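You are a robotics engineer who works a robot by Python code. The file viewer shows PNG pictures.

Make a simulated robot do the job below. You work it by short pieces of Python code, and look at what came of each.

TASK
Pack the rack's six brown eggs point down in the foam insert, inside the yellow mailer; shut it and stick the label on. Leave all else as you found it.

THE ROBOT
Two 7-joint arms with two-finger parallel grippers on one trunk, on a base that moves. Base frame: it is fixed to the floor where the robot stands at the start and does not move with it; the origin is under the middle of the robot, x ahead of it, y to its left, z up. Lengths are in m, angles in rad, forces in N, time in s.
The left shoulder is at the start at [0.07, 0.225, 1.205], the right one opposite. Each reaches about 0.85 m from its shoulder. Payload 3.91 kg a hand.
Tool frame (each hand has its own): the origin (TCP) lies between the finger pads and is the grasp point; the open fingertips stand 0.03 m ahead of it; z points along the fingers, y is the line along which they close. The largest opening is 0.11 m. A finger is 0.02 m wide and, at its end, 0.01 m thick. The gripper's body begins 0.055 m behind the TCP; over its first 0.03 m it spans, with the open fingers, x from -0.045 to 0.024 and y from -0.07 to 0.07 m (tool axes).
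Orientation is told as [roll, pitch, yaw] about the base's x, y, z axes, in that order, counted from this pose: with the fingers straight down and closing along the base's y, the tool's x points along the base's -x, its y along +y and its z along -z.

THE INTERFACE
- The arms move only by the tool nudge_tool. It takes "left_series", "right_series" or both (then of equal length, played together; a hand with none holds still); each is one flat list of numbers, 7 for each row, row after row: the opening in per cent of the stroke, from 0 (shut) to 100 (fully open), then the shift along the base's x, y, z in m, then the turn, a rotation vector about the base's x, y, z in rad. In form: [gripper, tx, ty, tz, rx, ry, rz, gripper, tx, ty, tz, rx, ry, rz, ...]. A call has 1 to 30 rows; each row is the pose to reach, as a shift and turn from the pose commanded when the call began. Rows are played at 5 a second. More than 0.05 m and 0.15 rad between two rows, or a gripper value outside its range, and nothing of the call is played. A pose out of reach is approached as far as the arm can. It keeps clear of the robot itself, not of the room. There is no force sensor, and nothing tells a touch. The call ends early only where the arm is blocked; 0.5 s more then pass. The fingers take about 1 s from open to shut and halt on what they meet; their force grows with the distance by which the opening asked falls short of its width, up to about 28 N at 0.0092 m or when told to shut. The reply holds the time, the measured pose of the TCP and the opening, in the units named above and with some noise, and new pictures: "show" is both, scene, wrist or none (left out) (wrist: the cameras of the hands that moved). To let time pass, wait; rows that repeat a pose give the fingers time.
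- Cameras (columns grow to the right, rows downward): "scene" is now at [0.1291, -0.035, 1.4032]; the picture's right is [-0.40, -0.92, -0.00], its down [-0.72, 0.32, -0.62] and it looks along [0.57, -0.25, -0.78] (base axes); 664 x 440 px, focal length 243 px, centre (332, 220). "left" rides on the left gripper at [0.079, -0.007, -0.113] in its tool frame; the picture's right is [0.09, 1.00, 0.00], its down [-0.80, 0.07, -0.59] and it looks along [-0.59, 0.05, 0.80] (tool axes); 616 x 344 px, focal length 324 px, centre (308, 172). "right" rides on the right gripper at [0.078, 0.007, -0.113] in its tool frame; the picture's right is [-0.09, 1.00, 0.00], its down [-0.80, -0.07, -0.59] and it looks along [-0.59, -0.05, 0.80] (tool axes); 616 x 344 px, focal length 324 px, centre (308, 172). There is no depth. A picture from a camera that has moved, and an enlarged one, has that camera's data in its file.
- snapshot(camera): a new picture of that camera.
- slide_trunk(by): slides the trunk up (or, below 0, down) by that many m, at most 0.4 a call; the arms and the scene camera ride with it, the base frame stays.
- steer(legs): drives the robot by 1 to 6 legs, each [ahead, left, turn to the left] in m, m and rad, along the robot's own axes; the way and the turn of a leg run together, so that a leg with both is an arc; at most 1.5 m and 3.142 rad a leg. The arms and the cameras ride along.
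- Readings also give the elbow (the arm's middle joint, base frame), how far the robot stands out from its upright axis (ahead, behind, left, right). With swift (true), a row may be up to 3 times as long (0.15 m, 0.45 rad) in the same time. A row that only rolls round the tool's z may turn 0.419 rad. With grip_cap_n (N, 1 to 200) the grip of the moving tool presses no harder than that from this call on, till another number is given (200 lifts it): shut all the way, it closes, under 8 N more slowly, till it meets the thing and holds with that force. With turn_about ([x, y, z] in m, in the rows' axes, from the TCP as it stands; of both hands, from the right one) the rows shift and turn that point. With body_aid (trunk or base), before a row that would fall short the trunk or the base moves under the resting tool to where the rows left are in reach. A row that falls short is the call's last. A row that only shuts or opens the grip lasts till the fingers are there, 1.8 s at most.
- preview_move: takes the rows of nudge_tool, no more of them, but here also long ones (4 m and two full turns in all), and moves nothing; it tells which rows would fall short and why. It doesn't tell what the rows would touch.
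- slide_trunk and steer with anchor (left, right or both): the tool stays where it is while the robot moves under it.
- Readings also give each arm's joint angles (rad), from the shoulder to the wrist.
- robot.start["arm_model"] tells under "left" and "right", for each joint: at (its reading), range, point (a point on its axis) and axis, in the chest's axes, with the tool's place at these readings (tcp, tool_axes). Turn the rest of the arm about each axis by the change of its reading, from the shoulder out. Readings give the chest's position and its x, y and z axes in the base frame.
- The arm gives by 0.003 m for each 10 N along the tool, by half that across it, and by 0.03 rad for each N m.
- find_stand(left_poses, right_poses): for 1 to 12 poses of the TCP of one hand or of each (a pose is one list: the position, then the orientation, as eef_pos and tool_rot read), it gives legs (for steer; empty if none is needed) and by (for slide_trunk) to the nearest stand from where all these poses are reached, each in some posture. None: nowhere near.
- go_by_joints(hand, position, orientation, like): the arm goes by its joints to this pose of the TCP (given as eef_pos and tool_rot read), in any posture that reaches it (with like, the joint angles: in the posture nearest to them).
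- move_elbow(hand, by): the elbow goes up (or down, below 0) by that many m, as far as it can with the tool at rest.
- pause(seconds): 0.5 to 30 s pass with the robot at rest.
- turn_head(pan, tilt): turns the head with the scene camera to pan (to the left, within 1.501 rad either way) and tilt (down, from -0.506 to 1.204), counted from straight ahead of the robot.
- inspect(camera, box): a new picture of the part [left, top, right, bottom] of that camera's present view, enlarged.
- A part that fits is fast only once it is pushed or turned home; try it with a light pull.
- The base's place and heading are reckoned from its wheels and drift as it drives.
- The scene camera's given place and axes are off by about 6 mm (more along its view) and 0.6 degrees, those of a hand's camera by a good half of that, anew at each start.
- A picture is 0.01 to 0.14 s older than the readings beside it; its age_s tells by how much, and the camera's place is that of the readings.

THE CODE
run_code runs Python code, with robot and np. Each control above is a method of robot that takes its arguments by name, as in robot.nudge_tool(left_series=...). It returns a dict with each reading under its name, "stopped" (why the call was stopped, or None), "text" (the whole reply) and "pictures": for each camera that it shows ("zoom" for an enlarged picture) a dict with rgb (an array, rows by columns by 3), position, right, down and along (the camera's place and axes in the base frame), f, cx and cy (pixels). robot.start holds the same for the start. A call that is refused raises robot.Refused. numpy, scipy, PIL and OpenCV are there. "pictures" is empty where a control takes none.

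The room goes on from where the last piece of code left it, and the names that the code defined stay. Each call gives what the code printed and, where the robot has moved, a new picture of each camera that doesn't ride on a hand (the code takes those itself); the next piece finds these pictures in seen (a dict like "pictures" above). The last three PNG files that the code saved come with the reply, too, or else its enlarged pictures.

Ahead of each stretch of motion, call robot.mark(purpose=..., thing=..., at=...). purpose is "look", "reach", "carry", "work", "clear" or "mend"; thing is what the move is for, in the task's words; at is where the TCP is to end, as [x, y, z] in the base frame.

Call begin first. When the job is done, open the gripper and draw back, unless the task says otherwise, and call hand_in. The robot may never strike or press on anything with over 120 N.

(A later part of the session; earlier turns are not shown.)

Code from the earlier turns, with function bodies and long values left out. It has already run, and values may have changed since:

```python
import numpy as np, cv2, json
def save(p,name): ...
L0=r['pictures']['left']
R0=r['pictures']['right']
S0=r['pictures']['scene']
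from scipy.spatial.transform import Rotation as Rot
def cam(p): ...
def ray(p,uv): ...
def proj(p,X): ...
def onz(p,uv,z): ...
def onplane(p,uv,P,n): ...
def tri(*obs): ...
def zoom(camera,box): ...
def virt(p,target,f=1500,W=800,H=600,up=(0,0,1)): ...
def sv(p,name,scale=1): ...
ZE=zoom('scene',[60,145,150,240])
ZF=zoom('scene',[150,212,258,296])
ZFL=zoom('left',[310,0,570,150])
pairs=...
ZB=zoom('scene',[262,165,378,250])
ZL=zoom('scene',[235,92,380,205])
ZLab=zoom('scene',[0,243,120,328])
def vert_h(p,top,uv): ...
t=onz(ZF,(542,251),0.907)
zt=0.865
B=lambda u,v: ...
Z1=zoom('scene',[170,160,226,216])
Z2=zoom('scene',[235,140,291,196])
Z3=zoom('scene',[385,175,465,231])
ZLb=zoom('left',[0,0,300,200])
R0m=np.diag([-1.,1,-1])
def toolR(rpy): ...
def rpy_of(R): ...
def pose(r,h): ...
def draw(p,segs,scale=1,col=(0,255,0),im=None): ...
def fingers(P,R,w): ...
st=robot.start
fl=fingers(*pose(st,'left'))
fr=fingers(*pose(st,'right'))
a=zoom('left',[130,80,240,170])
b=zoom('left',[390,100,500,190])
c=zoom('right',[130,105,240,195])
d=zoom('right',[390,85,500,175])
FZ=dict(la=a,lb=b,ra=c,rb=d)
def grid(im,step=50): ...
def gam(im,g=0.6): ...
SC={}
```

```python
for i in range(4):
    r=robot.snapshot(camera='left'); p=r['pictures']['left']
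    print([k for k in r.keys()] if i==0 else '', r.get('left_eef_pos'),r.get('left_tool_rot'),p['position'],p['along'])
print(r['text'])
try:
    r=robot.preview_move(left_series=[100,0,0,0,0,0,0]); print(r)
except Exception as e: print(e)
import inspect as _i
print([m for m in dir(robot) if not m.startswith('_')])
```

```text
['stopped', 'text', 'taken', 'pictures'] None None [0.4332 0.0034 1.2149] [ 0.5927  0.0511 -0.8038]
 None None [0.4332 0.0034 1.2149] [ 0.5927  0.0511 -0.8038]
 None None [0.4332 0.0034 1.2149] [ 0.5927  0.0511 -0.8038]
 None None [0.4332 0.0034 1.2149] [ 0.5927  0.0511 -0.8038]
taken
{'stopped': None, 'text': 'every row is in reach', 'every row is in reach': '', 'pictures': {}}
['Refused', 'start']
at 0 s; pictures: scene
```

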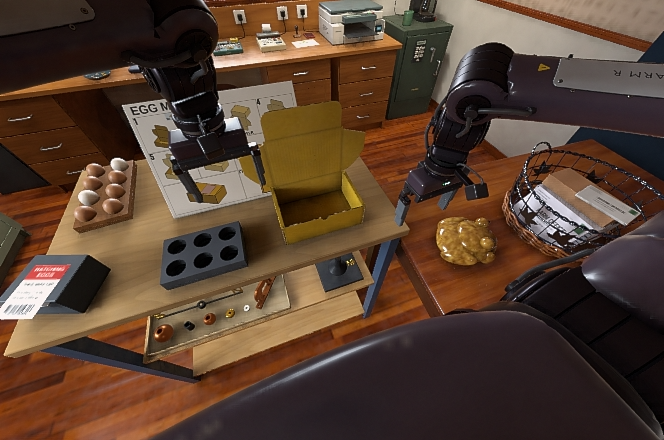

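```python
from scipy.optimize import least_squares
MOUNT={}
for h,p,mp in(('left',L0,[0.079,-0.007,-0.113]),('right',R0,[0.078,0.007,-0.113])):
    P,R,w=pose(st,h); o,Rc,*_=cam(p); MOUNT[h]=(np.array(mp),R0m.T@Rc); print(h,(R.T@Rc).T.round(4),R.T@(o-P))
CAL={'scene':np.zeros(6),'left':np.zeros(6),'right':np.zeros(6)}
def fix(p,name,cal=None):
    c=(CAL if cal is None else cal)[name]; o,R,f,cx,cy=cam(p)
    U,_,Vt=np.linalg.svd(R);R=U@Vt
    R2=R@Rot.from_rotvec(c[3:]).as_matrix(); q=dict(p)
    q.update(position=o+R@c[:3],right=R2[:,0],down=R2[:,1],along=R2[:,2]); return q
def intool(p,h):
    q=dict(p);m,Rm=MOUNT[h];q.update(position=m,right=Rm[:,0],down=Rm[:,1],along=Rm[:,2]);return q
def tool_from_cam(p,h):
    o,Rc,*_=cam(p);m,Rm=MOUNT[h];R=Rc@Rm.T;return o-R@m,R
# tool points: s0..s3 screws (-y..+y), f-+ etc fingertip corners
TOBS=[] # (camname,pic(in tool frame or base),uv,ptname,toolpose or None)
def add_t(h,pic,uv,n): TOBS.append((h,intool(pic,h),uv,n,None))
add_t('left',SC['l1'],(94,148),'s0');add_t('left',SC['l1'],(514,174),'s1');add_t('left',SC['l2'],(735-616,161),'s2');add_t('left',SC['l2'],(1111-616,184),'s3')
add_t('right',SC['r1'],(126,523-344),'s0');add_t('right',SC['r1'],(491,503-344),'s1');add_t('right',SC['r2'],(727-616,526-344),'s2');add_t('right',SC['r2'],(1134-616,503-344),'s3')
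add_t('left',FZ['la'],(339,79),'f-+');add_t('left',FZ['la'],(357,213),'f--');add_t('left',FZ['lb'],(847-616,79),'f++');add_t('left',FZ['lb'],(805-616,206),'f+-')
add_t('right',FZ['ra'],(335,421-344),'f-+');add_t('right',FZ['ra'],(378,545-344),'f--');add_t('right',FZ['rb'],(834-616,427-344),'f++');add_t('right',FZ['rb'],(817-616,561-344),'f+-')
TP=[]
for h,p in(('left',L0),('right',R0)):
    P,R=tool_from_cam(p,h);TP.append(((P+pose(st,h)[0])/2,R))
for pic,uv,n,k in((Z1,(241,47),'s3',0),(Z1,(349,21),'s2',0),(Z2,(755-664,117),'s1',0),(Z2,(853-664,92),'s0',0),(Z1,(376,333),'f++',0),(Z2,(986-664,361),'f-+',0),
    (Z3,(310,190),'s3',1),(Z3,(380,166),'s2',1),(Z3,(544,107),'s1',1),(Z3,(608,84),'s0',1),(Z3,(472,276),'f-+',1),(Z3,(429,232),'f--',1)):
    TOBS.append(('scene',pic,uv,n,k))
WOBS={} # name -> list of (cam,pic,uv,sigma px)
for k,(a,b) in pairs.items(): WOBS['foam_'+k]=[('scene',ZF,a),('left',ZFL,b)]
WOBS['box_FLtop']=[('scene',ZB,B(213,527)),('left',ZLb,B(604,22))]
WOBS['box_BLtop']=[('scene',ZB,B(120,186)),('left',ZLb,B(606,453))]
WOBS['box_BRin']=[('scene',ZB,B(711,203)),('left',ZLb,B(124,273))]
ZRb=zoom('right',[370,140,616,260]); sv(gam(ZRb['rgb']),'a.png',1.6)
PLANES=[[k for k in WOBS if k.startswith('foam')]]
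def toolpt(n,g):
    if n[0]=='s': return np.array([g[0],[-g[2],-g[1],g[1],g[2]][int(n[1])],g[3]])
    sy=1 if n[1]=='+' else -1; sx=1 if n[2]=='+' else -1
    return np.array([sx*g[4],sy*(0.055+g[5]),g[6]])
def BA(verbose=True):
    names=list(WOBS); X0=[tri(*[(fix(o[1],o[0]),o[2]) for o in WOBS[n]])[0] for n in names]
    pics={}
    for n in names:
        for o in WOBS[n]:
            if o[0]!='scene': pics.setdefault(tuple(np.round(o[1]['position'],4)),len(pics))
    g0=np.array([0.02,0.03,0.05,-0.06,0.0095,0,0.0295])
    nT=len(TP);nP=len(pics)
    x0=np.concatenate([CAL['scene'],CAL['left'],CAL['right'],g0,np.zeros(3*nT),np.zeros(3*nP),np.ravel(X0)])
    def res(x,lab=None):
        cal={'scene':x[:6],'left':x[6:12],'right':x[12:18]};g=x[18:25];dT=x[25:25+3*nT].reshape(-1,3);dP=x[25+3*nT:25+3*nT+3*nP].reshape(-1,3);X=x[25+3*nT+3*nP:].reshape(-1,3)
        r=[x[:6]/[.004,.004,.008,.007,.007,.007],x[6:12]/[.002,.002,.004,.004,.004,.004],x[12:18]/[.002,.002,.004,.004,.004,.004],(g[4:]-g0[4:])/[.0007,.0004,.0006],dT.ravel()/.0007,dP.ravel()/.0004]
        for c,p,uv,n,k in TOBS:
            q=toolpt(n,g)
            if k is not None:q=TP[k][0]+dT[k]+TP[k][1]@q
            e=(proj(fix(p,c,cal),q)-uv)/p['f']/(0.001 if n[0]=='s' else 0.002); r.append(e)
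            if lab is not None: lab.append((c,n,e.round(1)))
        for n,Xi in zip(names,X):
            for o in WOBS[n]:
                d=dP[pics[tuple(np.round(o[1]['position'],4))]] if o[0]!='scene' else 0
                e=(proj(fix(o[1],o[0],cal),Xi-d)-o[2])/o[1]['f']/(0.0012 if o[0]=='scene' else 0.002); r.append(e)
                if lab is not None: lab.append((o[0],n,e.round(1)))
        for pl in PLANES:
            z=np.array([X[names.index(n),2] for n in pl]); r.append((z-z.mean())/0.0004)
        return np.concatenate(r)
    s=least_squares(res,x0,x_scale=0.001,loss='soft_l1');x=s.x
    CAL.update(scene=x[:6],left=x[6:12],right=x[12:18]);lab=[];res(x,lab)
    W=dict(zip(names,x[25+3*nT+3*nP:].reshape(-1,3)))
    if verbose:
        print({k:v.round(4) for k,v in CAL.items()},'g',x[18:25].round(4),'cost',s.cost)
        print('bad',[l for l in lab if np.abs(l[2]).max()>1.5])
        for n in names: print(n,W[n].round(4))
    return W
W=BA()
```

```text
left [[ 8.870e-02  9.960e-01  1.000e-04]
 [-8.011e-01  7.150e-02 -5.941e-01]
 [-5.918e-01  5.250e-02  8.043e-01]] [ 0.07727892 -0.00669197 -0.1145707 ]
right [[-0.088   0.9961  0.0018]
 [-0.8014 -0.0697 -0.594 ]
 [-0.5916 -0.0536  0.8044]] [ 0.07778856  0.00832294 -0.11146142]
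{'scene': array([ 0.0017,  0.0034, -0.0139,  0.0001, -0.0017, -0.0002]), 'left': array([-0.0012,  0.0006,  0.0017,  0.0011,  0.0041, -0.0019]), 'right': array([ 0.0013, -0.0026, -0.001 , -0.0001, -0.0038, -0.0011])} g [ 0.0231  0.0251  0.0457 -0.0639  0.0096  0.0004  0.0294] cost 8.844030264925
bad []
foam_farL [0.6061 0.2228 0.8946]
foam_farR [0.5928 0.0364 0.8946]
foam_nearL [0.4801 0.2316 0.8946]
foam_h_farL [0.5708 0.1926 0.8946]
foam_h_farM [0.5665 0.1321 0.8946]
foam_h_farR [0.5621 0.0715 0.8946]
foam_h_nL [0.5093 0.197  0.8946]
foam_h_nM [0.5048 0.1366 0.8946]
foam_h_nR [0.5006 0.0759 0.8946]
box_FLtop [ 0.4877 -0.0609  0.9367]
box_BLtop [ 0.639  -0.0717  0.9348]
box_BRin [ 0.6158 -0.2838  0.8644]
at 0 s; pictures: a.png
```

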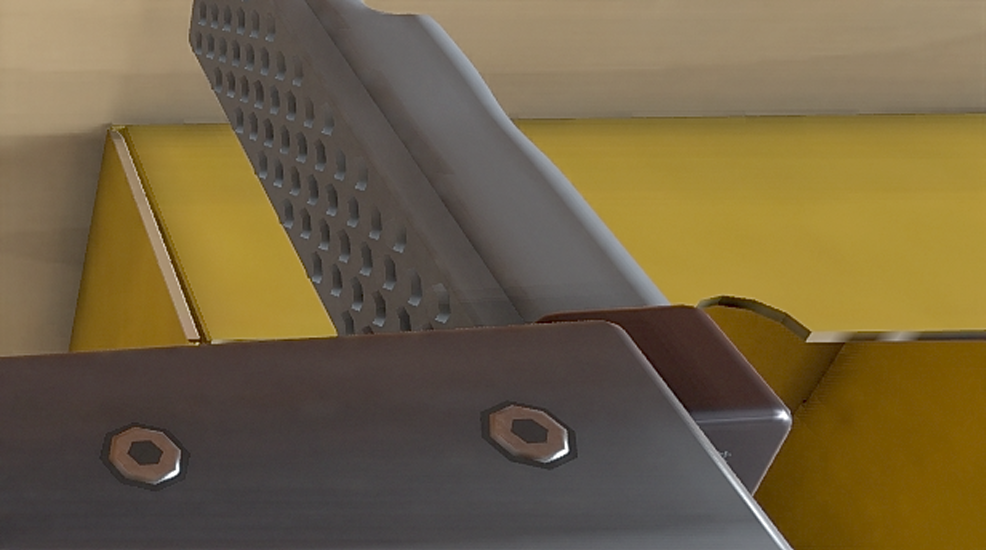

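```python
WOBS['box_FRbot']=[('scene',ZB,B(886,481)),('right',ZRb,B(109,126))]
WOBS['box_FRtop']=[('scene',ZB,B(909,336)),('right',ZRb,B(192,343))]
WOBS['box_notchL']=[('scene',ZB,B(539,433)),('right',ZRb,B(808,332))]
Za=zoom('scene',[205,255,375,335]);Zb=zoom('right',[470,20,616,100]);Zc=zoom('right',[260,30,440,130])
sv(gam(Za['rgb']),'a.png',1.6);sv(gam(np.vstack([Zb['rgb'],Zc['rgb']])),'b.png')
sv(gam(ZFL['rgb'],0.35),'c.png',2)
```

```text
at 0 s; pictures: a.png, b.png, c.png
```

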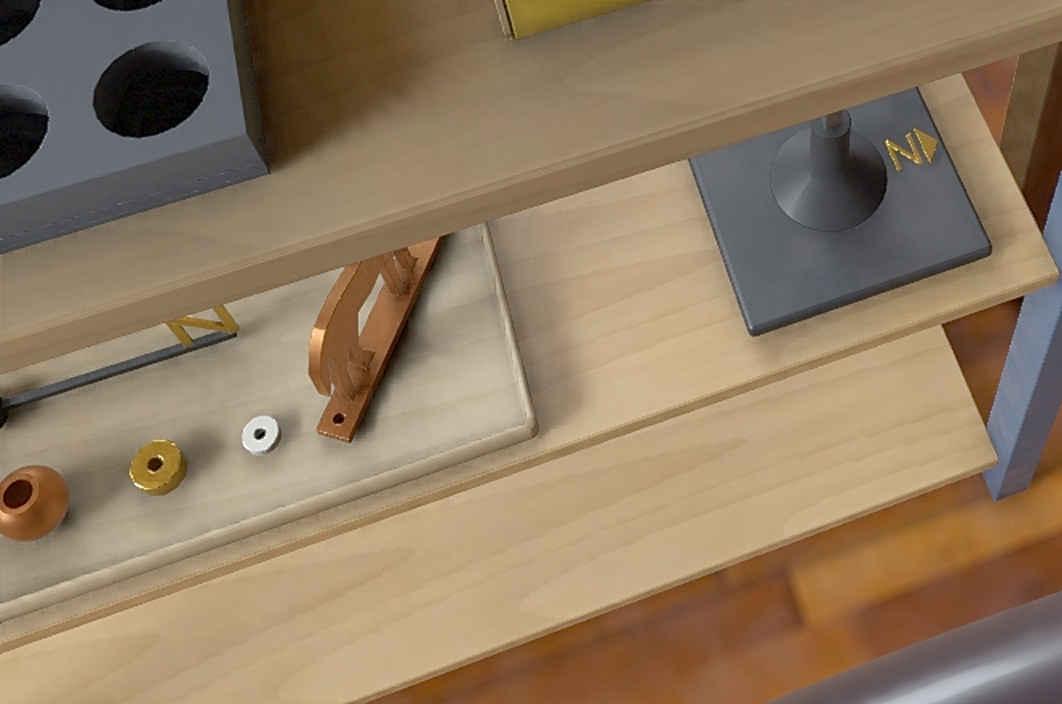

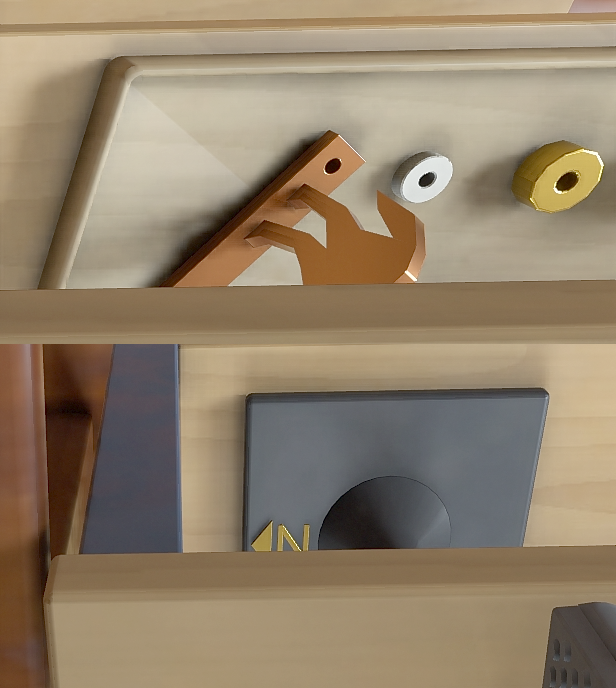

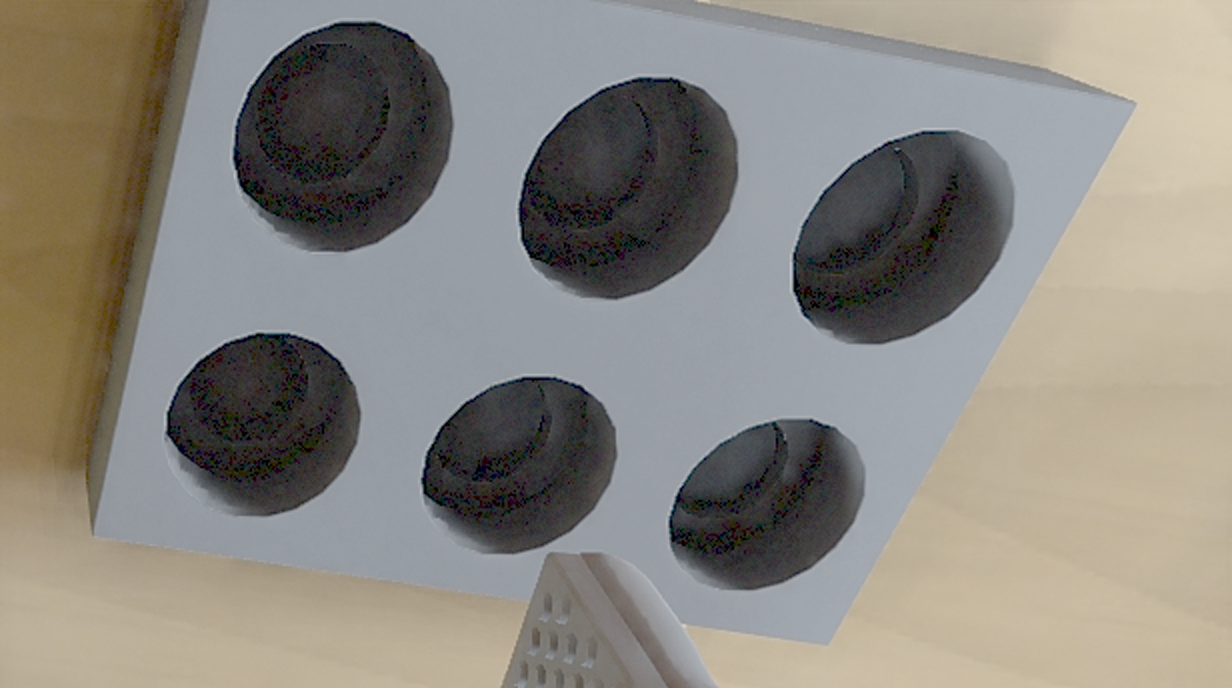

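```python
WOBS['sh_hole']=[('scene',Za,B(338,419)),('right',Zb,(332,166))]
WOBS['sh_white']=[('scene',Za,B(259,434)),('right',Zb,(427,179))]
WOBS['sh_gold']=[('scene',Za,B(155,464)),('right',Zb,(567,181))]
WOBS['sh_baseL']=[('scene',Za,B(752,331)),('right',Zc,(547,392-344))]
WOBS['sh_baseR']=[('scene',Za,B(989,250)),('right',Zc,(248,397-344))]
W=BA()
fS=lambda p:fix(p,'scene');fL=lambda p:fix(p,'left');fR=lambda p:fix(p,'right')
zf=W['foam_farL'][2]
t=onz(fS(ZF),(102,379),zf); print('foam bottom',vert_h(fS(ZF),t,(142,410)))
print('hole dia',np.linalg.norm(onz(fL(ZFL),(234/2,140/2),zf)-onz(fL(ZFL),(453/2,130/2),zf)))
def circ(c,r,n=40):
    a=np.linspace(0,2*np.pi,n);return np.array(c)+r*np.stack([np.cos(a),np.sin(a),0*a],1)
segs=[]
for k in W:
    if k.startswith('foam_h'): segs+= [circ(W[k],0.021),circ(W[k]-[0,0,0.02],0.0135)]
sv(draw(fL(ZFL),segs,im=cv2.resize(gam(ZFL['rgb'],0.35),None,fx=2,fy=2),scale=2),'a.png')
```

```text
{'scene': array([ 0.0018,  0.0031, -0.0143, -0.001 , -0.0016, -0.0004]), 'left': array([-0.0012,  0.0006,  0.0016,  0.0011,  0.0042, -0.0019]), 'right': array([ 0.0013, -0.0027, -0.0011, -0.0014, -0.0039, -0.0008])} g [ 0.0232  0.0251  0.0458 -0.0639  0.0096  0.0004  0.0294] cost 11.288687255958553
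bad [('scene', 'box_notchL', array([0.1, 2.3]))]
foam_farL [0.6063 0.2233 0.8937]
foam_farR [0.593  0.0365 0.8937]
foam_nearL [0.4801 0.2322 0.8938]
foam_h_farL [0.5709 0.1931 0.8938]
foam_h_farM [0.5666 0.1325 0.8937]
foam_h_farR [0.5623 0.0718 0.8937]
foam_h_nL [0.5093 0.1976 0.8938]
foam_h_nM [0.5048 0.137  0.8938]
foam_h_nR [0.5006 0.0761 0.8937]
box_FLtop [ 0.4877 -0.0609  0.936 ]
box_BLtop [ 0.6394 -0.0717  0.934 ]
box_BRin [ 0.6158 -0.2841  0.8637]
box_FRbot [ 0.4712 -0.283   0.8607]
box_FRtop [ 0.4712 -0.2829  0.9358]
box_notchL [ 0.4812 -0.1608  0.9339]
sh_hole [0.5232 0.096  0.4783]
sh_white [0.5334 0.1421 0.4783]
sh_gold [0.5374 0.2013 0.4853]
sh_baseL [ 0.4727 -0.1578  0.4777]
sh_baseR [ 0.4624 -0.3237  0.472 ]
foam bottom [0.47979817 0.23219231 0.86070556]
hole dia 0.04404013155741914
at 0 s; pictures: a.png
```

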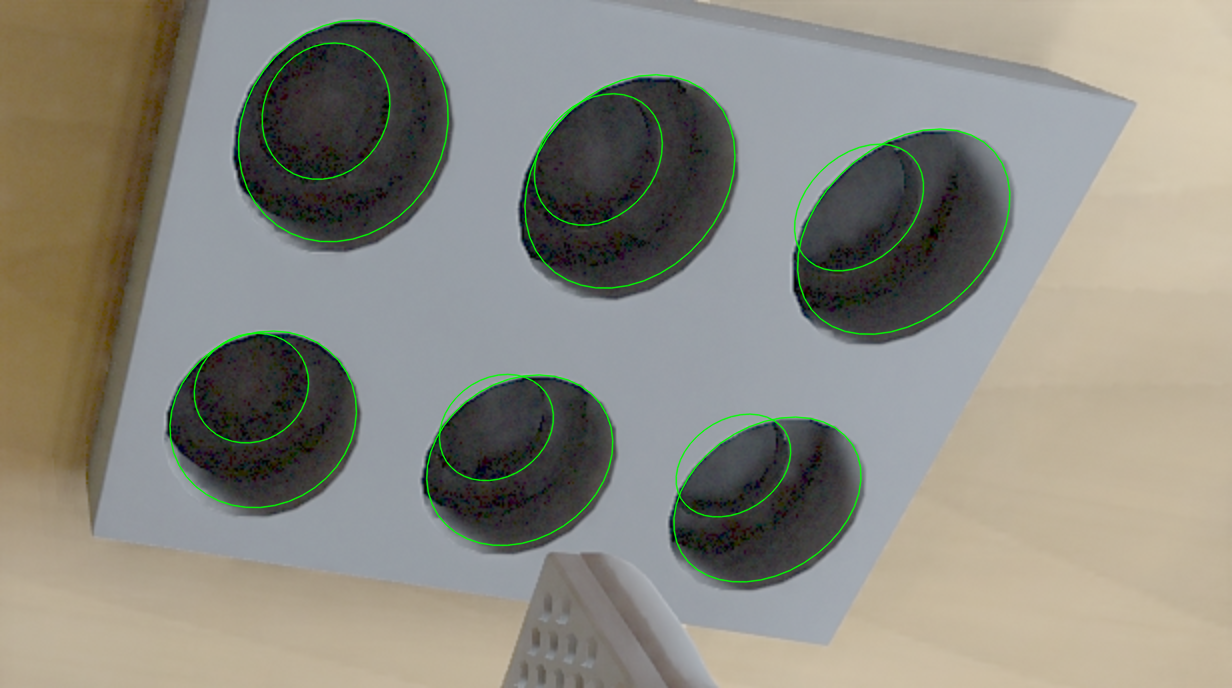

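```python
zt=0.8607
yaw=np.radians(-4.1)
def Rz(a): return Rot.from_euler('z',a).as_matrix()
RB=Rz(yaw)
FLc=W['box_FLtop'];FRc=W['box_FRtop'];BLc=W['box_BLtop']
CB=(FRc+BLc)/2;CB[2]=zt
toB=lambda X:(np.asarray(X)-CB)@RB
frB=lambda x:np.asarray(x,float)@RB.T+CB
print('CB',CB,[toB(W[k]).round(4) for k in W if k.startswith('box')])
zb=fS(ZB);zl=fS(ZL)
for n,uv in dict(inFL=(235,513),inFR=(882,333),inBL=(146,192),inBR=(720,53),frontwallL=(232,519),frontwallR=(893,339),hingeL=(152,181),hingeR=(708,48)).items():
    print(n,toB(onz(zb,B(*uv),0.9355)).round(4))
for n,uv in dict(inFL=(581,34),inBL=(584,445),outFL=(604,22),outBL=(606,453),hinge1=(0,372),hinge2=(310,409),hinge3=(572,449),front=(430,1),front2=(590,22)).items():
    print('L',n,toB(onz(fL(ZLb),B(*uv),0.9355)).round(4))
for n,uv in dict(floorBR=(124,273),floorB=(578,347),floorR=(45,15)).items():
    print('L',n,toB(onz(fL(ZLb),B(*uv),0.8637)).round(4))
for u in (0.085,0.1,0.11,0.12,0.13):
    print(u,[toB(onplane(zl,B(*uv),frB([u,0,0]),RB[:,0])).round(4) for uv in((256,311),(751,213))])
```

```text
CB [ 0.55531801 -0.1772894   0.8607    ] [array([-0.0758,  0.1113,  0.0753]), array([0.0763, 0.1113, 0.0733]), array([ 0.068 , -0.1022,  0.003 ]), array([-0.0764, -0.1114, -0.    ]), array([-0.0763, -0.1113,  0.0751]), array([-0.0751,  0.0112,  0.0732])]
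inFL [-0.0729  0.1048  0.0748]
inFR [-0.0721 -0.1039  0.0748]
inBL [0.0694 0.1033 0.0748]
inBR [ 0.0703 -0.1041  0.0748]
frontwallL [-0.0748  0.1061  0.0748]
frontwallR [-0.0756 -0.1062  0.0748]
hingeL [0.0739 0.1003 0.0748]
hingeR [ 0.0742 -0.101   0.0748]
L inFL [-0.0712  0.1042  0.0748]
L inBL [0.0727 0.1036 0.0748]
L outFL [-0.0754  0.1106  0.0748]
L outBL [0.0751 0.1118 0.0748]
L hinge1 [ 0.0743 -0.102   0.0748]
L hinge2 [0.0727 0.0043 0.0748]
L hinge3 [0.0753 0.099  0.0748]
L front [-0.0729  0.0628  0.0748]
L front2 [-0.0748  0.1067  0.0748]
L floorBR [ 0.0683 -0.1025  0.003 ]
L floorB [0.0729 0.0842 0.003 ]
L floorR [-0.0307 -0.0997  0.003 ]
0.085 [array([0.085 , 0.0984, 0.2118]), array([ 0.085 , -0.1048,  0.2118])]
0.1 [array([0.1   , 0.098 , 0.2022]), array([ 0.1   , -0.111 ,  0.2022])]
0.11 [array([0.11  , 0.0977, 0.1958]), array([ 0.11  , -0.1151,  0.1958])]
0.12 [array([0.12  , 0.0974, 0.1894]), array([ 0.12  , -0.1192,  0.1894])]
0.13 [array([0.13  , 0.0972, 0.183 ]), array([ 0.13  , -0.1233,  0.183 ])]
at 0 s; pictures: none, as the robot has not moved
```

```python
ze=fS(ZE)
for n,bot,top in(('nR',(460,341),(437,318)),('nL',(213,409),(183,385)),('fR',(482,93),(463,70))):
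    b=onz(ze,bot,zt);print(n,b.round(4),vert_h(ze,b,top).round(4))
zlab=fS(ZLab)
for n,bot,top in(('nR',(700,583),(460,487)),('fR',(918,222),(730,95))):
    b=onz(zlab,B(*bot),zt);t=vert_h(zlab,b,B(*top));print('disp',n,b.round(4),t.round(4))
for uv in((297,184),(586,181),(268,630),(0,633),(301,100),(460,487),(0,490),(415,492),(392,524)): print('lab',uv,onz(zlab,B(*uv),t[2]).round(4))
# flaps assuming planes
for n,uv in dict(r0=(752,230),r1=(891,250),r2=(881,358),r3=(760,487),l0=(256,330),l1=(102,412),l2=(138,520),l3=(300,592),t1=(280,125),t2=(700,56),t3=(240,185),t4=(744,105)).items():
    print(n,[toB(onplane(zl,B(*uv),frB([u,0,0]),RB[:,0])).round(3) for u in(0.045,0.06,0.074,0.09)])
# table edges
for uv in((409,228),(4,355),(88,166),(360,158)): print('table',onz(fS(S0),uv,zt).round(3))
for uv in((175,218),(272,196)): print('sheet',onz(fS(S0),uv,zt).round(3))
```

```text
nR [0.7551 0.3215 0.8607] [0.7552 0.3213 0.883 ]
nL [0.7564 0.4538 0.8607] [0.7571 0.4529 0.8836]
fR [1.0186 0.3214 0.8607] [1.0185 0.3218 0.8825]
disp nR [0.4965 0.4024 0.8607] [0.4966 0.4023 0.9328]
disp fR [0.5942 0.3609 0.8607] [0.595 0.36  0.934]
lab (297, 184) [0.6097 0.4604 0.934 ]
lab (586, 181) [0.58   0.3906 0.934 ]
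lab (268, 630) [0.4738 0.4336 0.934 ]
lab (0, 633) [0.4978 0.4897 0.934 ]
lab (301, 100) [0.6402 0.4667 0.934 ]
lab (460, 487) [0.4957 0.4013 0.934 ]
lab (0, 490) [0.5392 0.502  0.934 ]
lab (415, 492) [0.4986 0.4109 0.934 ]
lab (392, 524) [0.4916 0.4139 0.934 ]
r0 [array([ 0.045, -0.089,  0.23 ]), array([ 0.06 , -0.095,  0.22 ]), array([ 0.074, -0.101,  0.211]), array([ 0.09 , -0.108,  0.201])]
r1 [array([ 0.045, -0.15 ,  0.209]), array([ 0.06 , -0.158,  0.198]), array([ 0.074, -0.165,  0.189]), array([ 0.09 , -0.174,  0.178])]
r2 [array([ 0.045, -0.151,  0.157]), array([ 0.06 , -0.159,  0.145]), array([ 0.074, -0.167,  0.134]), array([ 0.09 , -0.175,  0.121])]
r3 [array([ 0.045, -0.098,  0.101]), array([ 0.06 , -0.104,  0.088]), array([ 0.074, -0.11 ,  0.075]), array([ 0.09 , -0.117,  0.06 ])]
l0 [array([0.045, 0.101, 0.23 ]), array([0.06 , 0.101, 0.22 ]), array([0.074, 0.1  , 0.211]), array([0.09, 0.1 , 0.2 ])]
l1 [array([0.045, 0.161, 0.21 ]), array([0.06 , 0.163, 0.199]), array([0.074, 0.164, 0.189]), array([0.09 , 0.166, 0.178])]
l2 [array([0.045, 0.163, 0.159]), array([0.06 , 0.164, 0.147]), array([0.074, 0.165, 0.136]), array([0.09 , 0.167, 0.123])]
l3 [array([0.045, 0.111, 0.104]), array([0.06 , 0.111, 0.09 ]), array([0.074, 0.111, 0.077]), array([0.09 , 0.11 , 0.063])]
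t1 [array([0.045, 0.078, 0.301]), array([0.06 , 0.076, 0.294]), array([0.074, 0.075, 0.287]), array([0.09 , 0.074, 0.279])]
t2 [array([ 0.045, -0.067,  0.3  ]), array([ 0.06 , -0.073,  0.293]), array([ 0.074, -0.078,  0.285]), array([ 0.09 , -0.084,  0.277])]
t3 [array([0.045, 0.094, 0.284]), array([0.06 , 0.094, 0.276]), array([0.074, 0.093, 0.268]), array([0.09 , 0.093, 0.259])]
t4 [array([ 0.045, -0.084,  0.28 ]), array([ 0.06 , -0.09 ,  0.272]), array([ 0.074, -0.096,  0.264]), array([ 0.09 , -0.102,  0.255])]
table [ 0.403 -0.394  0.861]
table [0.466 0.537 0.861]
table [1.083 0.48  0.861]
table [ 0.738 -0.414  0.861]
sheet [0.708 0.209 0.861]
sheet [ 0.68  -0.073  0.861]
at 0 s; pictures: none, as the robot has not moved
```

```python
from scipy.spatial.transform import Slerp
CMD={}
for h,p in(('left',L0),('right',R0)):
    P,R=tool_from_cam(p,h); CMD[h]=dict(P=(P+pose(st,h)[0])/2,R=toolR([0,0,0]),g=100.)
LAST=st; LOG=[]
def G(w): return float(np.clip(w/0.11*100,0,100))
def TR(yaw=0,pitch=0,roll=0): # degrees; pitch<0 points the fingers forward
    return toolR(np.radians([roll,pitch,yaw]))
def dense(start,wps,blend=0.03):
    pts=[start]+list(wps);n=len(pts)
    Ps=np.array([p[0] for p in pts],float);gs=np.array([p[2] for p in pts],float)
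    Rs=Rot.from_matrix([p[1] for p in pts]);sl=Slerp(np.arange(n),Rs)
    L=np.array([max(np.linalg.norm(Ps[i+1]-Ps[i]),(Rs[i+1]*Rs[i].inv()).magnitude()/3,1e-4) for i in range(n-1)])
    def at(s):
        s=np.clip(s,0,n-1);i=min(int(s),n-2);f=s-i
        return Ps[i]*(1-f)+Ps[i+1]*f,sl([s])[0],gs[i]*(1-f)+gs[i+1]*f
    bl=[blend]*n if np.isscalar(blend) else [0]+list(blend)+[0]
    out=[]
    for s in np.linspace(0,n-1,120*(n-1)+1):
        P,R,g=at(s);k=int(round(s))
        if 0<k<n-1 and bl[k]>0:
            a=min(.5,bl[k]/L[k-1]);b=min(.5,bl[k]/L[k])
            if k-a<s<k+b:
                t=(s-(k-a))/a/2 if s<k else .5+(s-k)/b/2
                A,Bq,C=at(k-a),at(k),at(k+b)
                P=(1-t)**2*A[0]+2*t*(1-t)*Bq[0]+t*t*C[0]
                R=Rot.from_rotvec((1-t)**2*(A[1]*Bq[1].inv()).as_rotvec()+t*t*(C[1]*Bq[1].inv()).as_rotvec())*Bq[1]
        out.append((P,R,g))
    return out
def timed(d,v=0.2,v0=0.06,v1=0.04,acc=0.5,n=None,wmax=0.68):
    ds=np.array([max(np.linalg.norm(d[i+1][0]-d[i][0]),(d[i+1][1]*d[i][1].inv()).magnitude()*v/wmax,1e-7) for i in range(len(d)-1)])
    s=np.concatenate([[0],np.cumsum(ds)]);sm=(s[1:]+s[:-1])/2
    vel=np.minimum(v,np.minimum(np.sqrt(v0**2+2*acc*sm),np.sqrt(v1**2+2*acc*0.5*(s[-1]-sm))))
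    t=np.concatenate([[0],np.cumsum(ds/vel)])
    N=max(1,int(np.ceil(t[-1]/0.2))) if n is None else n
    rows=[]
    for k in range(1,N+1):
        x=np.interp(t[-1]*k/N,t,np.arange(len(d)));i=min(int(x),len(d)-2);f=x-i
        rows.append((d[i][0]*(1-f)+d[i+1][0]*f,(Rot.from_rotvec(f*(d[i+1][1]*d[i][1].inv()).as_rotvec())*d[i][1]).as_matrix(),d[i][2]*(1-f)+d[i+1][2]*f))
    return rows
def cur(h): c=CMD[h];return (c['P'].copy(),c['R'].copy(),c['g'])
def plan(h,wps,blend=0.03,start=None,**k): return timed(dense(cur(h) if start is None else start,wps,blend),**k)
def ser(h,rows):
    c=CMD[h];o=[]
    for P,R,g in rows: o+=[float(np.clip(g,0,100))]+list(map(float,P-c['P']))+list(map(float,Rot.from_matrix(R@c['R'].T).as_rotvec()))
    return o
def pad(left,right):
    if left and right:
        n=max(len(left),len(right));left=left+[left[-1]]*(n-len(left));right=right+[right[-1]]*(n-len(right))
    return left,right
def prev(left=None,right=None):
    left,right=pad(left,right);k={}
    for h,rows in(('left',left),('right',right)):
        if rows:
            if len(rows)>30: rows=[rows[int(round(i))] for i in np.linspace(0,len(rows)-1,30)]
            k[h+'_series']=ser(h,rows)
    t=robot.preview_move(**k)['text'];print('PREVIEW',t);return t
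def report(r,hs=('left','right')):
    for h in hs:
        P,R,w=pose(r,h);c=CMD[h]
        print(h,'pos',P.round(4),'err mm',((P-c['P'])*1000).round(1),'rot err',Rot.from_matrix(R@c['R'].T).as_rotvec().round(3),'w',w,'q',np.round(r[h+'_joint angles'],2),'elb',np.round(r[h+'_elbow'],2))
    print('t',r['t'],'stopped',r['stopped'])
def play(left=None,right=None,show=None,**kw):
    global LAST
    left,right=pad(left,right);n=len(left or right);nch=int(np.ceil(n/30));sz=int(np.ceil(n/nch))
    for i in range(0,n,sz):
        k=dict(kw);hs=[]
        for h,rows in(('left',left),('right',right)):
            if rows:k[h+'_series']=ser(h,rows[i:i+sz]);hs.append(h)
        if show and i+sz>=n:k['show']=show
        r=robot.nudge_tool(**k);LAST=r
        for h,rows in(('left',left),('right',right)):
            if rows:P,R,g=rows[i:i+sz][-1];CMD[h]=dict(P=np.array(P),R=np.array(R),g=g)
        LOG.append((r['t'],{h:(cur(h),pose(r,h)) for h in('left','right')}))
        if r['stopped']:
            print('STOPPED',r['text']);report(r,hs);raise RuntimeError('stopped')
    report(r,hs);return r
def mark(p,t,at): robot.mark(purpose=p,thing=t,at=[round(float(a),4) for a in at])
FC=np.mean([W[k] for k in W if k.startswith('foam_h')],0);print(FC,toB(FC))
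RF=TR(-94.1)
Pg=FC+[0,0,0.03-0.012]
rows=plan('left',[(Pg+[0,0,0.065],RF,G(0.051))]);print(len(rows));prev(rows)
Pb=frB([0.002,0,0.003+0.033+0.018])
allr=plan('left',[(Pg+[0,0,0.065],RF,50),(Pg,RF,50),(Pg+[0,0,.11],RF,50),(Pb+[-.01,0,.11],RF,50),(Pb,RF,50)]);prev(allr)
```

```text
[0.53574547 0.13467426 0.89374543] [-0.04182706  0.30976589  0.03304543]
14
PREVIEW every row is in reach
PREVIEW left hand would fall short: row 23, 24, 25, 26, 27, 28 (row 23: the arm would meet the robot's body; short by 0.037 m and 0.0 rad; no clear posture reaches the last pose from here; it does with the base 0.0 m ahead and -0.1 to the left; it does with the tool turned by [-0.192, -0.175, 0.0] rad about the base axes; with body_aid the robot looks for a place from which the rows are in reach)
at 0 s; pictures: scene
```

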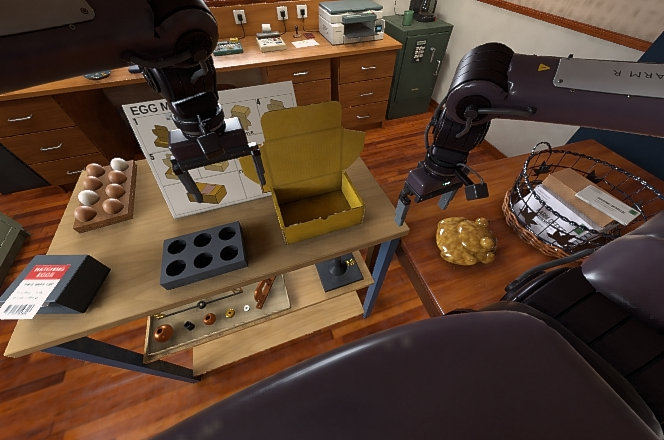

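```python
from scipy.ndimage import map_coordinates, gaussian_filter
ze=fS(ZE)
euv={'L0':(240,316),'L1':(258,245),'L2':(274,177),'L3':(289,118),'R0':(369,284),'R1':(380,213),'R2':(391,149),'R3':(400,91)}
E0={k:onz(ze,uv,0.897) for k,uv in euv.items()}
def egg_sil(p,c,R,at,ab,n=72):
    # outline of an upright egg made of two half ellipsoids
    th=np.linspace(0,np.pi,60);ph=np.linspace(0,2*np.pi,90)
    z=np.where(th<np.pi/2,at,ab)*np.cos(th);r=R*np.sin(th)
    X=np.stack([np.outer(r,np.cos(ph)),np.outer(r,np.sin(ph)),np.outer(z,np.ones_like(ph))],-1).reshape(-1,3)+c
    return proj(p,X)
def support(q,ang): 
    d=np.stack([np.cos(ang),np.sin(ang)],1);s=q@d.T;i=s.argmax(0);return s.max(0),q[i],d
EV={};tiles=[];EF={}
for k,c in E0.items():
    uv=proj(S0,c)+[0,0];uv=proj(fS(S0),c)
    z=fS(zoom('scene',[uv[0]-22,uv[1]-15,uv[0]+22,uv[1]+15]));v=virt(z,c,f=6000,W=400,H=400);EV[k]=v
    im=gaussian_filter(v['rgb'].astype(float),(1.5,1.5,0))
    x=np.array([c[0],c[1],c[2],0.022,0.027]);ang=np.radians(np.linspace(-195,15,60))
    for it,rng in enumerate((22,10,6,4)):
        s,q,d=support(egg_sil(v,x[:3],x[3],x[4],0.03),ang)
        t=np.arange(-rng,rng+.1,.5);P=q[:,None]+d[:,None]*t[None,:,None]
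        pr=np.stack([map_coordinates(im[...,j],[P[...,1]-.5,P[...,0]-.5],order=1) for j in range(3)],-1)
        gr=np.linalg.norm(np.gradient(np.log(pr+15),axis=1),axis=-1);so=s+t[gr.argmax(1)];ep=q+d*t[gr.argmax(1)][:,None]
        f=lambda y:np.concatenate([support(egg_sil(v,y[:3],y[3],y[4],0.03),ang)[0]-so,[(y[2]-0.893)/0.0005]])
        x=least_squares(f,x,x_scale=.001,diff_step=None,loss='cauchy').x
    EF[k]=x;print(k,x.round(4),'a/R',round(x[4]/x[3],2))
    t=v['rgb'].copy()
    for e in ep: cv2.circle(t,(int(e[0]),int(e[1])),1,(0,255,0),-1)
    cv2.putText(t,k,(5,25),0,0.8,(255,255,0),2);tiles.append(t)
sv(np.vstack([np.hstack(tiles[:4]),np.hstack(tiles[4:])]),'a.png')
```

```text
L0 [0.7894 0.4222 0.893  0.0213 0.0247] a/R 1.16
L1 [0.855  0.422  0.893  0.0214 0.0251] a/R 1.17
L2 [0.9212 0.4221 0.893  0.0213 0.0247] a/R 1.16
L3 [0.9886 0.4228 0.893  0.0212 0.0242] a/R 1.14
R0 [0.7893 0.3542 0.893  0.0213 0.0248] a/R 1.16
R1 [0.8556 0.3544 0.893  0.0213 0.0245] a/R 1.15
R2 [0.9215 0.3543 0.893  0.0213 0.0245] a/R 1.15
R3 [0.988  0.3546 0.893  0.0213 0.0245] a/R 1.15
at 0 s; pictures: a.png
```

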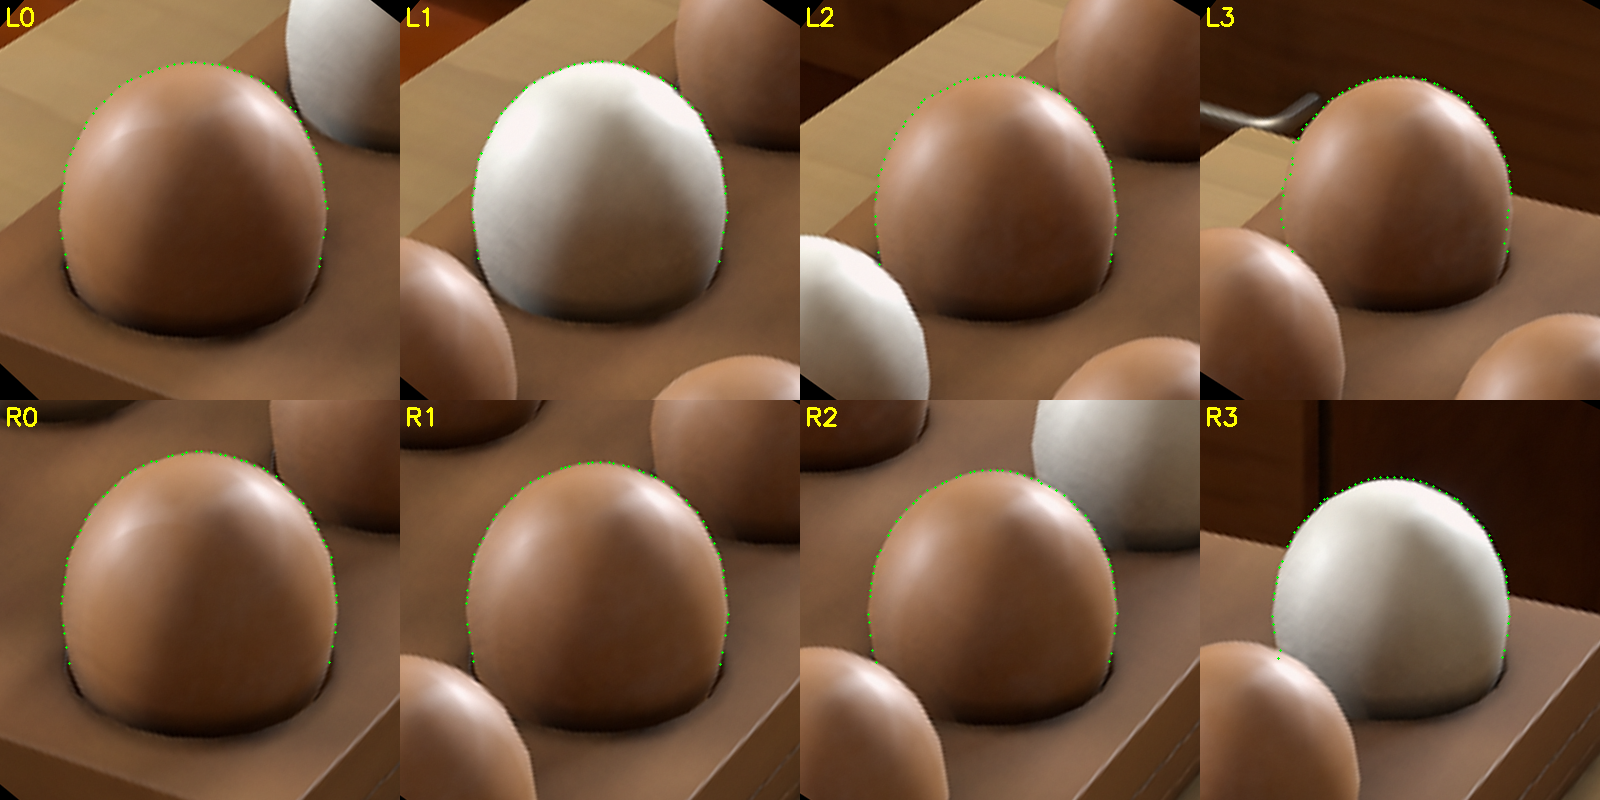

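```python
pt=fL(intool(FZ['la'],'left'))
for uv in((339,79),(300,73),(262,80),(187,177),(120,186),(60,255),(5,308)): print(uv,onplane(pt,uv,[0.008,0,0],[1,0,0]).round(4))
HB=[(su*0.0304+0.002,sv_*0.0607) for su in(1,-1) for sv_ in(-1,0,1)]
def P6(P,R): return [float(x) for x in list(P)+list(rpy_of(R))]
def eggposes(tilt,yp,yb):
    ps=[]
    for k in('L3','R2','L0'): ps.append(P6([EF[k][0],EF[k][1],0.917],TR(yp,-tilt)))
    for u,v in (HB[0],HB[2],HB[3],HB[5]): ps.append(P6(frB([u,v,0.062]),TR(yb,-tilt)))
    return ps
for tilt in(20,30,40):
  for yb in(-4,-20):
    r=robot.find_stand(left_poses=eggposes(tilt,12,yb));print(tilt,yb,r['text'])
```

```text
(339, 79) [ 0.008  -0.0567  0.0331]
(300, 73) [ 0.008  -0.0617  0.0339]
(262, 80) [ 0.008  -0.0655  0.031 ]
(187, 177) [ 0.008  -0.0652  0.0061]
(120, 186) [ 0.008  -0.071   0.0032]
(60, 255) [ 0.008  -0.071  -0.0104]
(5, 308) [ 0.008  -0.0717 -0.0196]
20 -4 legs: [[0.15, 0.15, 0.0], [0.0, 0.0, -1.047]]
by: 0.1
20 -20 legs: [[0.15, 0.225, 0.0], [0.0, 0.0, -1.047]]
by: 0.0
30 -4 legs: [[0.15, 0.075, 0.0], [0.0, 0.0, -0.524]]
by: 0.0
30 -20 legs: [[0.15, 0.075, 0.0], [0.0, 0.0, -0.524]]
by: 0.0
40 -4 legs: [[0.15, 0.075, 0.0], [0.0, 0.0, -0.524]]
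by: 0.0
40 -20 legs: [[0.15, 0.15, 0.0], [0.0, 0.0, -0.524]]
by: -0.1
at 0 s; pictures: scene
```

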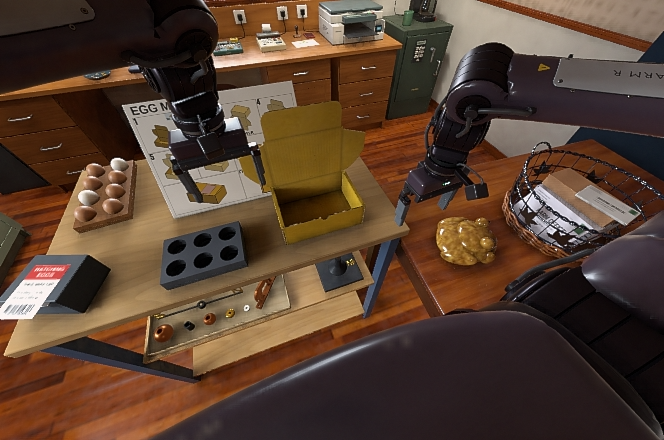

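```python
def rows_at(stand,rows):
    x,y,a,dz=stand;bx,by,ba=LAST['robot x, y, heading']
    Rr=Rz(ba-np.radians(a))
    return [(Rr@(np.array(P)-[x,y,dz])+[bx,by,0],Rr@R,g) for P,R,g in rows]
def prev_at(stand,left=None,right=None):
    k={}
    left,right=pad(left,right)
    for h,rows in(('left',left),('right',right)):
        if rows:k[h+'_series']=ser(h,rows_at(stand,rows))
    return robot.preview_move(**k)['text']
up=np.array([0,0,1.])
def eggseq(k,hb,tilt,yp,yb):
    Pp=np.array([EF[k][0],EF[k][1],0.917]);Rp=TR(yp,-tilt);Pb=frB([hb[0],hb[1],0.062]);Rb=TR(yb,-tilt)
    return [(frB([-0.06,0.1,0.16]),Rb,50),(np.array([0.62,0.3,1.02]),Rp,50),(Pp+up*.07,Rp,50),(Pp,Rp,50),(Pp+up*.08,Rp,50),(np.array([0.62,0.3,1.02]),Rp,50),(frB([-0.03,0.1,0.16]),Rb,50),(Pb+up*.09,Rb,50),(Pb,Rb,50)]
for stand in[(0.15,0.075,-30,0),(0.15,0.12,-35,0),(0.14,0.15,-40,-0.05),(0.14,0.12,-40,0),(0.13,0.17,-45,-0.05)]:
    print(stand)
    Pb=frB([0.006,0,0.054])
    print('  foam',prev_at(stand,[(Pg+[0,0,0.065],RF,50),(Pg,RF,50),(Pg+[0,0,.11],RF,50),(Pb+[-.01,0,.11],RF,50),(Pb,RF,50)])[:160])
    for tilt in(25,30):
      for k,hb in(('L3',HB[0]),('L2',HB[3]),('R0',HB[5])):
        print('  ',tilt,k,prev_at(stand,eggseq(k,hb,tilt,10,-15))[:160])
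```

```text
(0.15, 0.075, -30, 0)
  foam every row is in reach
   25 L3 left hand would fall short: row 1, 2, 3, 6, 7, 8, 9 (row 1: joint 5, 7 at its end (1 is at the shoulder); short by 0.115 m and 0.367 rad; another posture of the
   25 L2 left hand would fall short: row 1, 2, 3, 6, 7, 8, 9 (row 1: joint 5, 7 at its end (1 is at the shoulder); short by 0.115 m and 0.367 rad; another posture of the
   25 R0 left hand would fall short: row 1, 2, 3, 4, 5, 6, 7, 8, 9 (row 1: joint 5, 7 at its end (1 is at the shoulder); short by 0.115 m and 0.367 rad; another posture 
   30 L3 left hand would fall short: row 1, 2, 3, 6, 7, 8, 9 (row 1: joint 5, 7 at its end (1 is at the shoulder); short by 0.117 m and 0.436 rad; another posture of the
   30 L2 left hand would fall short: row 1, 2, 3, 6, 7, 8, 9 (row 1: joint 5, 7 at its end (1 is at the shoulder); short by 0.117 m and 0.436 rad; another posture of the
   30 R0 left hand would fall short: row 1, 2, 3, 4, 5, 6, 7, 8, 9 (row 1: joint 5, 7 at its end (1 is at the shoulder); short by 0.117 m and 0.436 rad; another posture 
(0.15, 0.12, -35, 0)
  foam every row is in reach
   25 L3 left hand would fall short: row 1, 2, 3, 6, 7, 8, 9 (row 1: joint 5, 7 at its end (1 is at the shoulder); short by 0.103 m and 0.401 rad; another posture of the
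   25 L2 left hand would fall short: row 1, 2, 3, 6, 7, 8, 9 (row 1: joint 5, 7 at its end (1 is at the shoulder); short by 0.103 m and 0.401 rad; another posture of the
   25 R0 left hand would fall short: row 1, 2, 3, 4, 5, 6, 7, 8, 9 (row 1: joint 5, 7 at its end (1 is at the shoulder); short by 0.103 m and 0.401 rad; another posture 
   30 L3 left hand would fall short: row 1, 2, 3, 6, 7, 8, 9 (row 1: joint 5, 7 at its end (1 is at the shoulder); short by 0.105 m and 0.471 rad; another posture of the
   30 L2 left hand would fall short: row 1, 2, 3, 6, 7, 8, 9 (row 1: joint 5, 7 at its end (1 is at the shoulder); short by 0.105 m and 0.471 rad; another posture of the
   30 R0 left hand would fall short: row 1, 2, 3, 4, 5, 6, 7, 8, 9 (row 1: joint 5, 7 at its end (1 is at the shoulder); short by 0.105 m and 0.471 rad; another posture 
(0.14, 0.15, -40, -0.05)
  foam every row is in reach
   25 L3 left hand would fall short: row 1, 2, 3, 6, 7, 8, 9 (row 1: joint 5, 7 at its end (1 is at the shoulder); short by 0.078 m and 0.436 rad; another posture of the
   25 L2 left hand would fall short: row 1, 2, 3, 4, 5, 6, 7, 8, 9 (row 1: joint 5, 7 at its end (1 is at the shoulder); short by 0.078 m and 0.436 rad; another posture 
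   25 R0 left hand would fall short: row 1, 2, 3, 4, 5, 6, 7, 8, 9 (row 1: joint 5, 7 at its end (1 is at the shoulder); short by 0.078 m and 0.436 rad; another posture 
   30 L3 left hand would fall short: row 1, 2, 3, 6, 7, 8, 9 (row 1: joint 5, 7 at its end (1 is at the shoulder); short by 0.079 m and 0.489 rad; another posture of the
   30 L2 left hand would fall short: row 1, 2, 3, 4, 5, 6, 7, 8, 9 (row 1: joint 5, 7 at its end (1 is at the shoulder); short by 0.079 m and 0.489 rad; another posture 
   30 R0 left hand would fall short: row 1, 2, 3, 4, 5, 6, 7, 8, 9 (row 1: joint 5, 7 at its end (1 is at the shoulder); short by 0.079 m and 0.489 rad; another posture 
(0.14, 0.12, -40, 0)
  foam left hand would fall short: row 1, 3 (row 1: joint 4, 5 at its end (1 is at the shoulder); short by 0.009 m and 0.017 rad; another posture of the arm reaches th
   25 L3 left hand would fall short: row 1, 2, 3, 6, 7, 8, 9 (row 1: joint 5, 7 at its end (1 is at the shoulder); short by 0.114 m and 0.454 rad; another posture of the
   25 L2 left hand would fall short: row 1, 2, 3, 4, 5, 6, 7, 8, 9 (row 1: joint 5, 7 at its end (1 is at the shoulder); short by 0.114 m and 0.454 rad; another posture 
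   25 R0 left hand would fall short: row 1, 2, 3, 4, 5, 6, 7, 8, 9 (row 1: joint 5, 7 at its end (1 is at the shoulder); short by 0.114 m and 0.454 rad; another posture 
   30 L3 left hand would fall short: row 1, 2, 3, 6, 7, 8, 9 (row 1: joint 5, 7 at its end (1 is at the shoulder); short by 0.117 m and 0.506 rad; another posture of the
   30 L2 left hand would fall short: row 1, 2, 3, 4, 6, 7, 8, 9 (row 1: joint 5, 7 at its end (1 is at the shoulder); short by 0.117 m and 0.506 rad; another posture of 
   30 R0 left hand would fall short: row 1, 2, 3, 4, 5, 6, 7, 8, 9 (row 1: joint 5, 7 at its end (1 is at the shoulder); short by 0.117 m and 0.506 rad; another posture 
(0.13, 0.17, -45, -0.05)
  foam every row is in reach
   25 L3 left hand would fall short: row 1, 2, 3, 4, 5, 6, 7, 8, 9 (row 1: joint 5, 7 at its end (1 is at the shoulder); short by 0.083 m and 0.489 rad; another posture 
   25 L2 left hand would fall short: row 1, 2, 3, 4, 5, 6, 7, 8, 9 (row 1: joint 5, 7 at its end (1 is at the shoulder); short by 0.083 m and 0.489 rad; another posture 
   25 R0 left hand would fall short: row 1, 2, 3, 4, 5, 6, 7, 8, 9 (row 1: joint 5, 7 at its end (1 is at the shoulder); short by 0.083 m and 0.489 rad; another posture 
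   30 L3 left hand would fall short: row 1, 2, 3, 4, 5, 6, 7, 8, 9 (row 1: joint 5, 7 at its end (1 is at the shoulder); short by 0.085 m and 0.541 rad; another posture 
   30 L2 left hand would fall short: row 1, 2, 3, 4, 5, 6, 7, 8, 9 (row 1: joint 5, 7 at its end (1 is at the shoulder); short by 0.085 m and 0.541 rad; another posture 
   30 R0 left hand would fall short: row 1, 2, 3, 4, 5, 6, 7, 8, 9 (row 1: joint 5, 7 at its end (1 is at the shoulder); short by 0.085 m and 0.541 rad; another posture
at 0 s; pictures: scene
```

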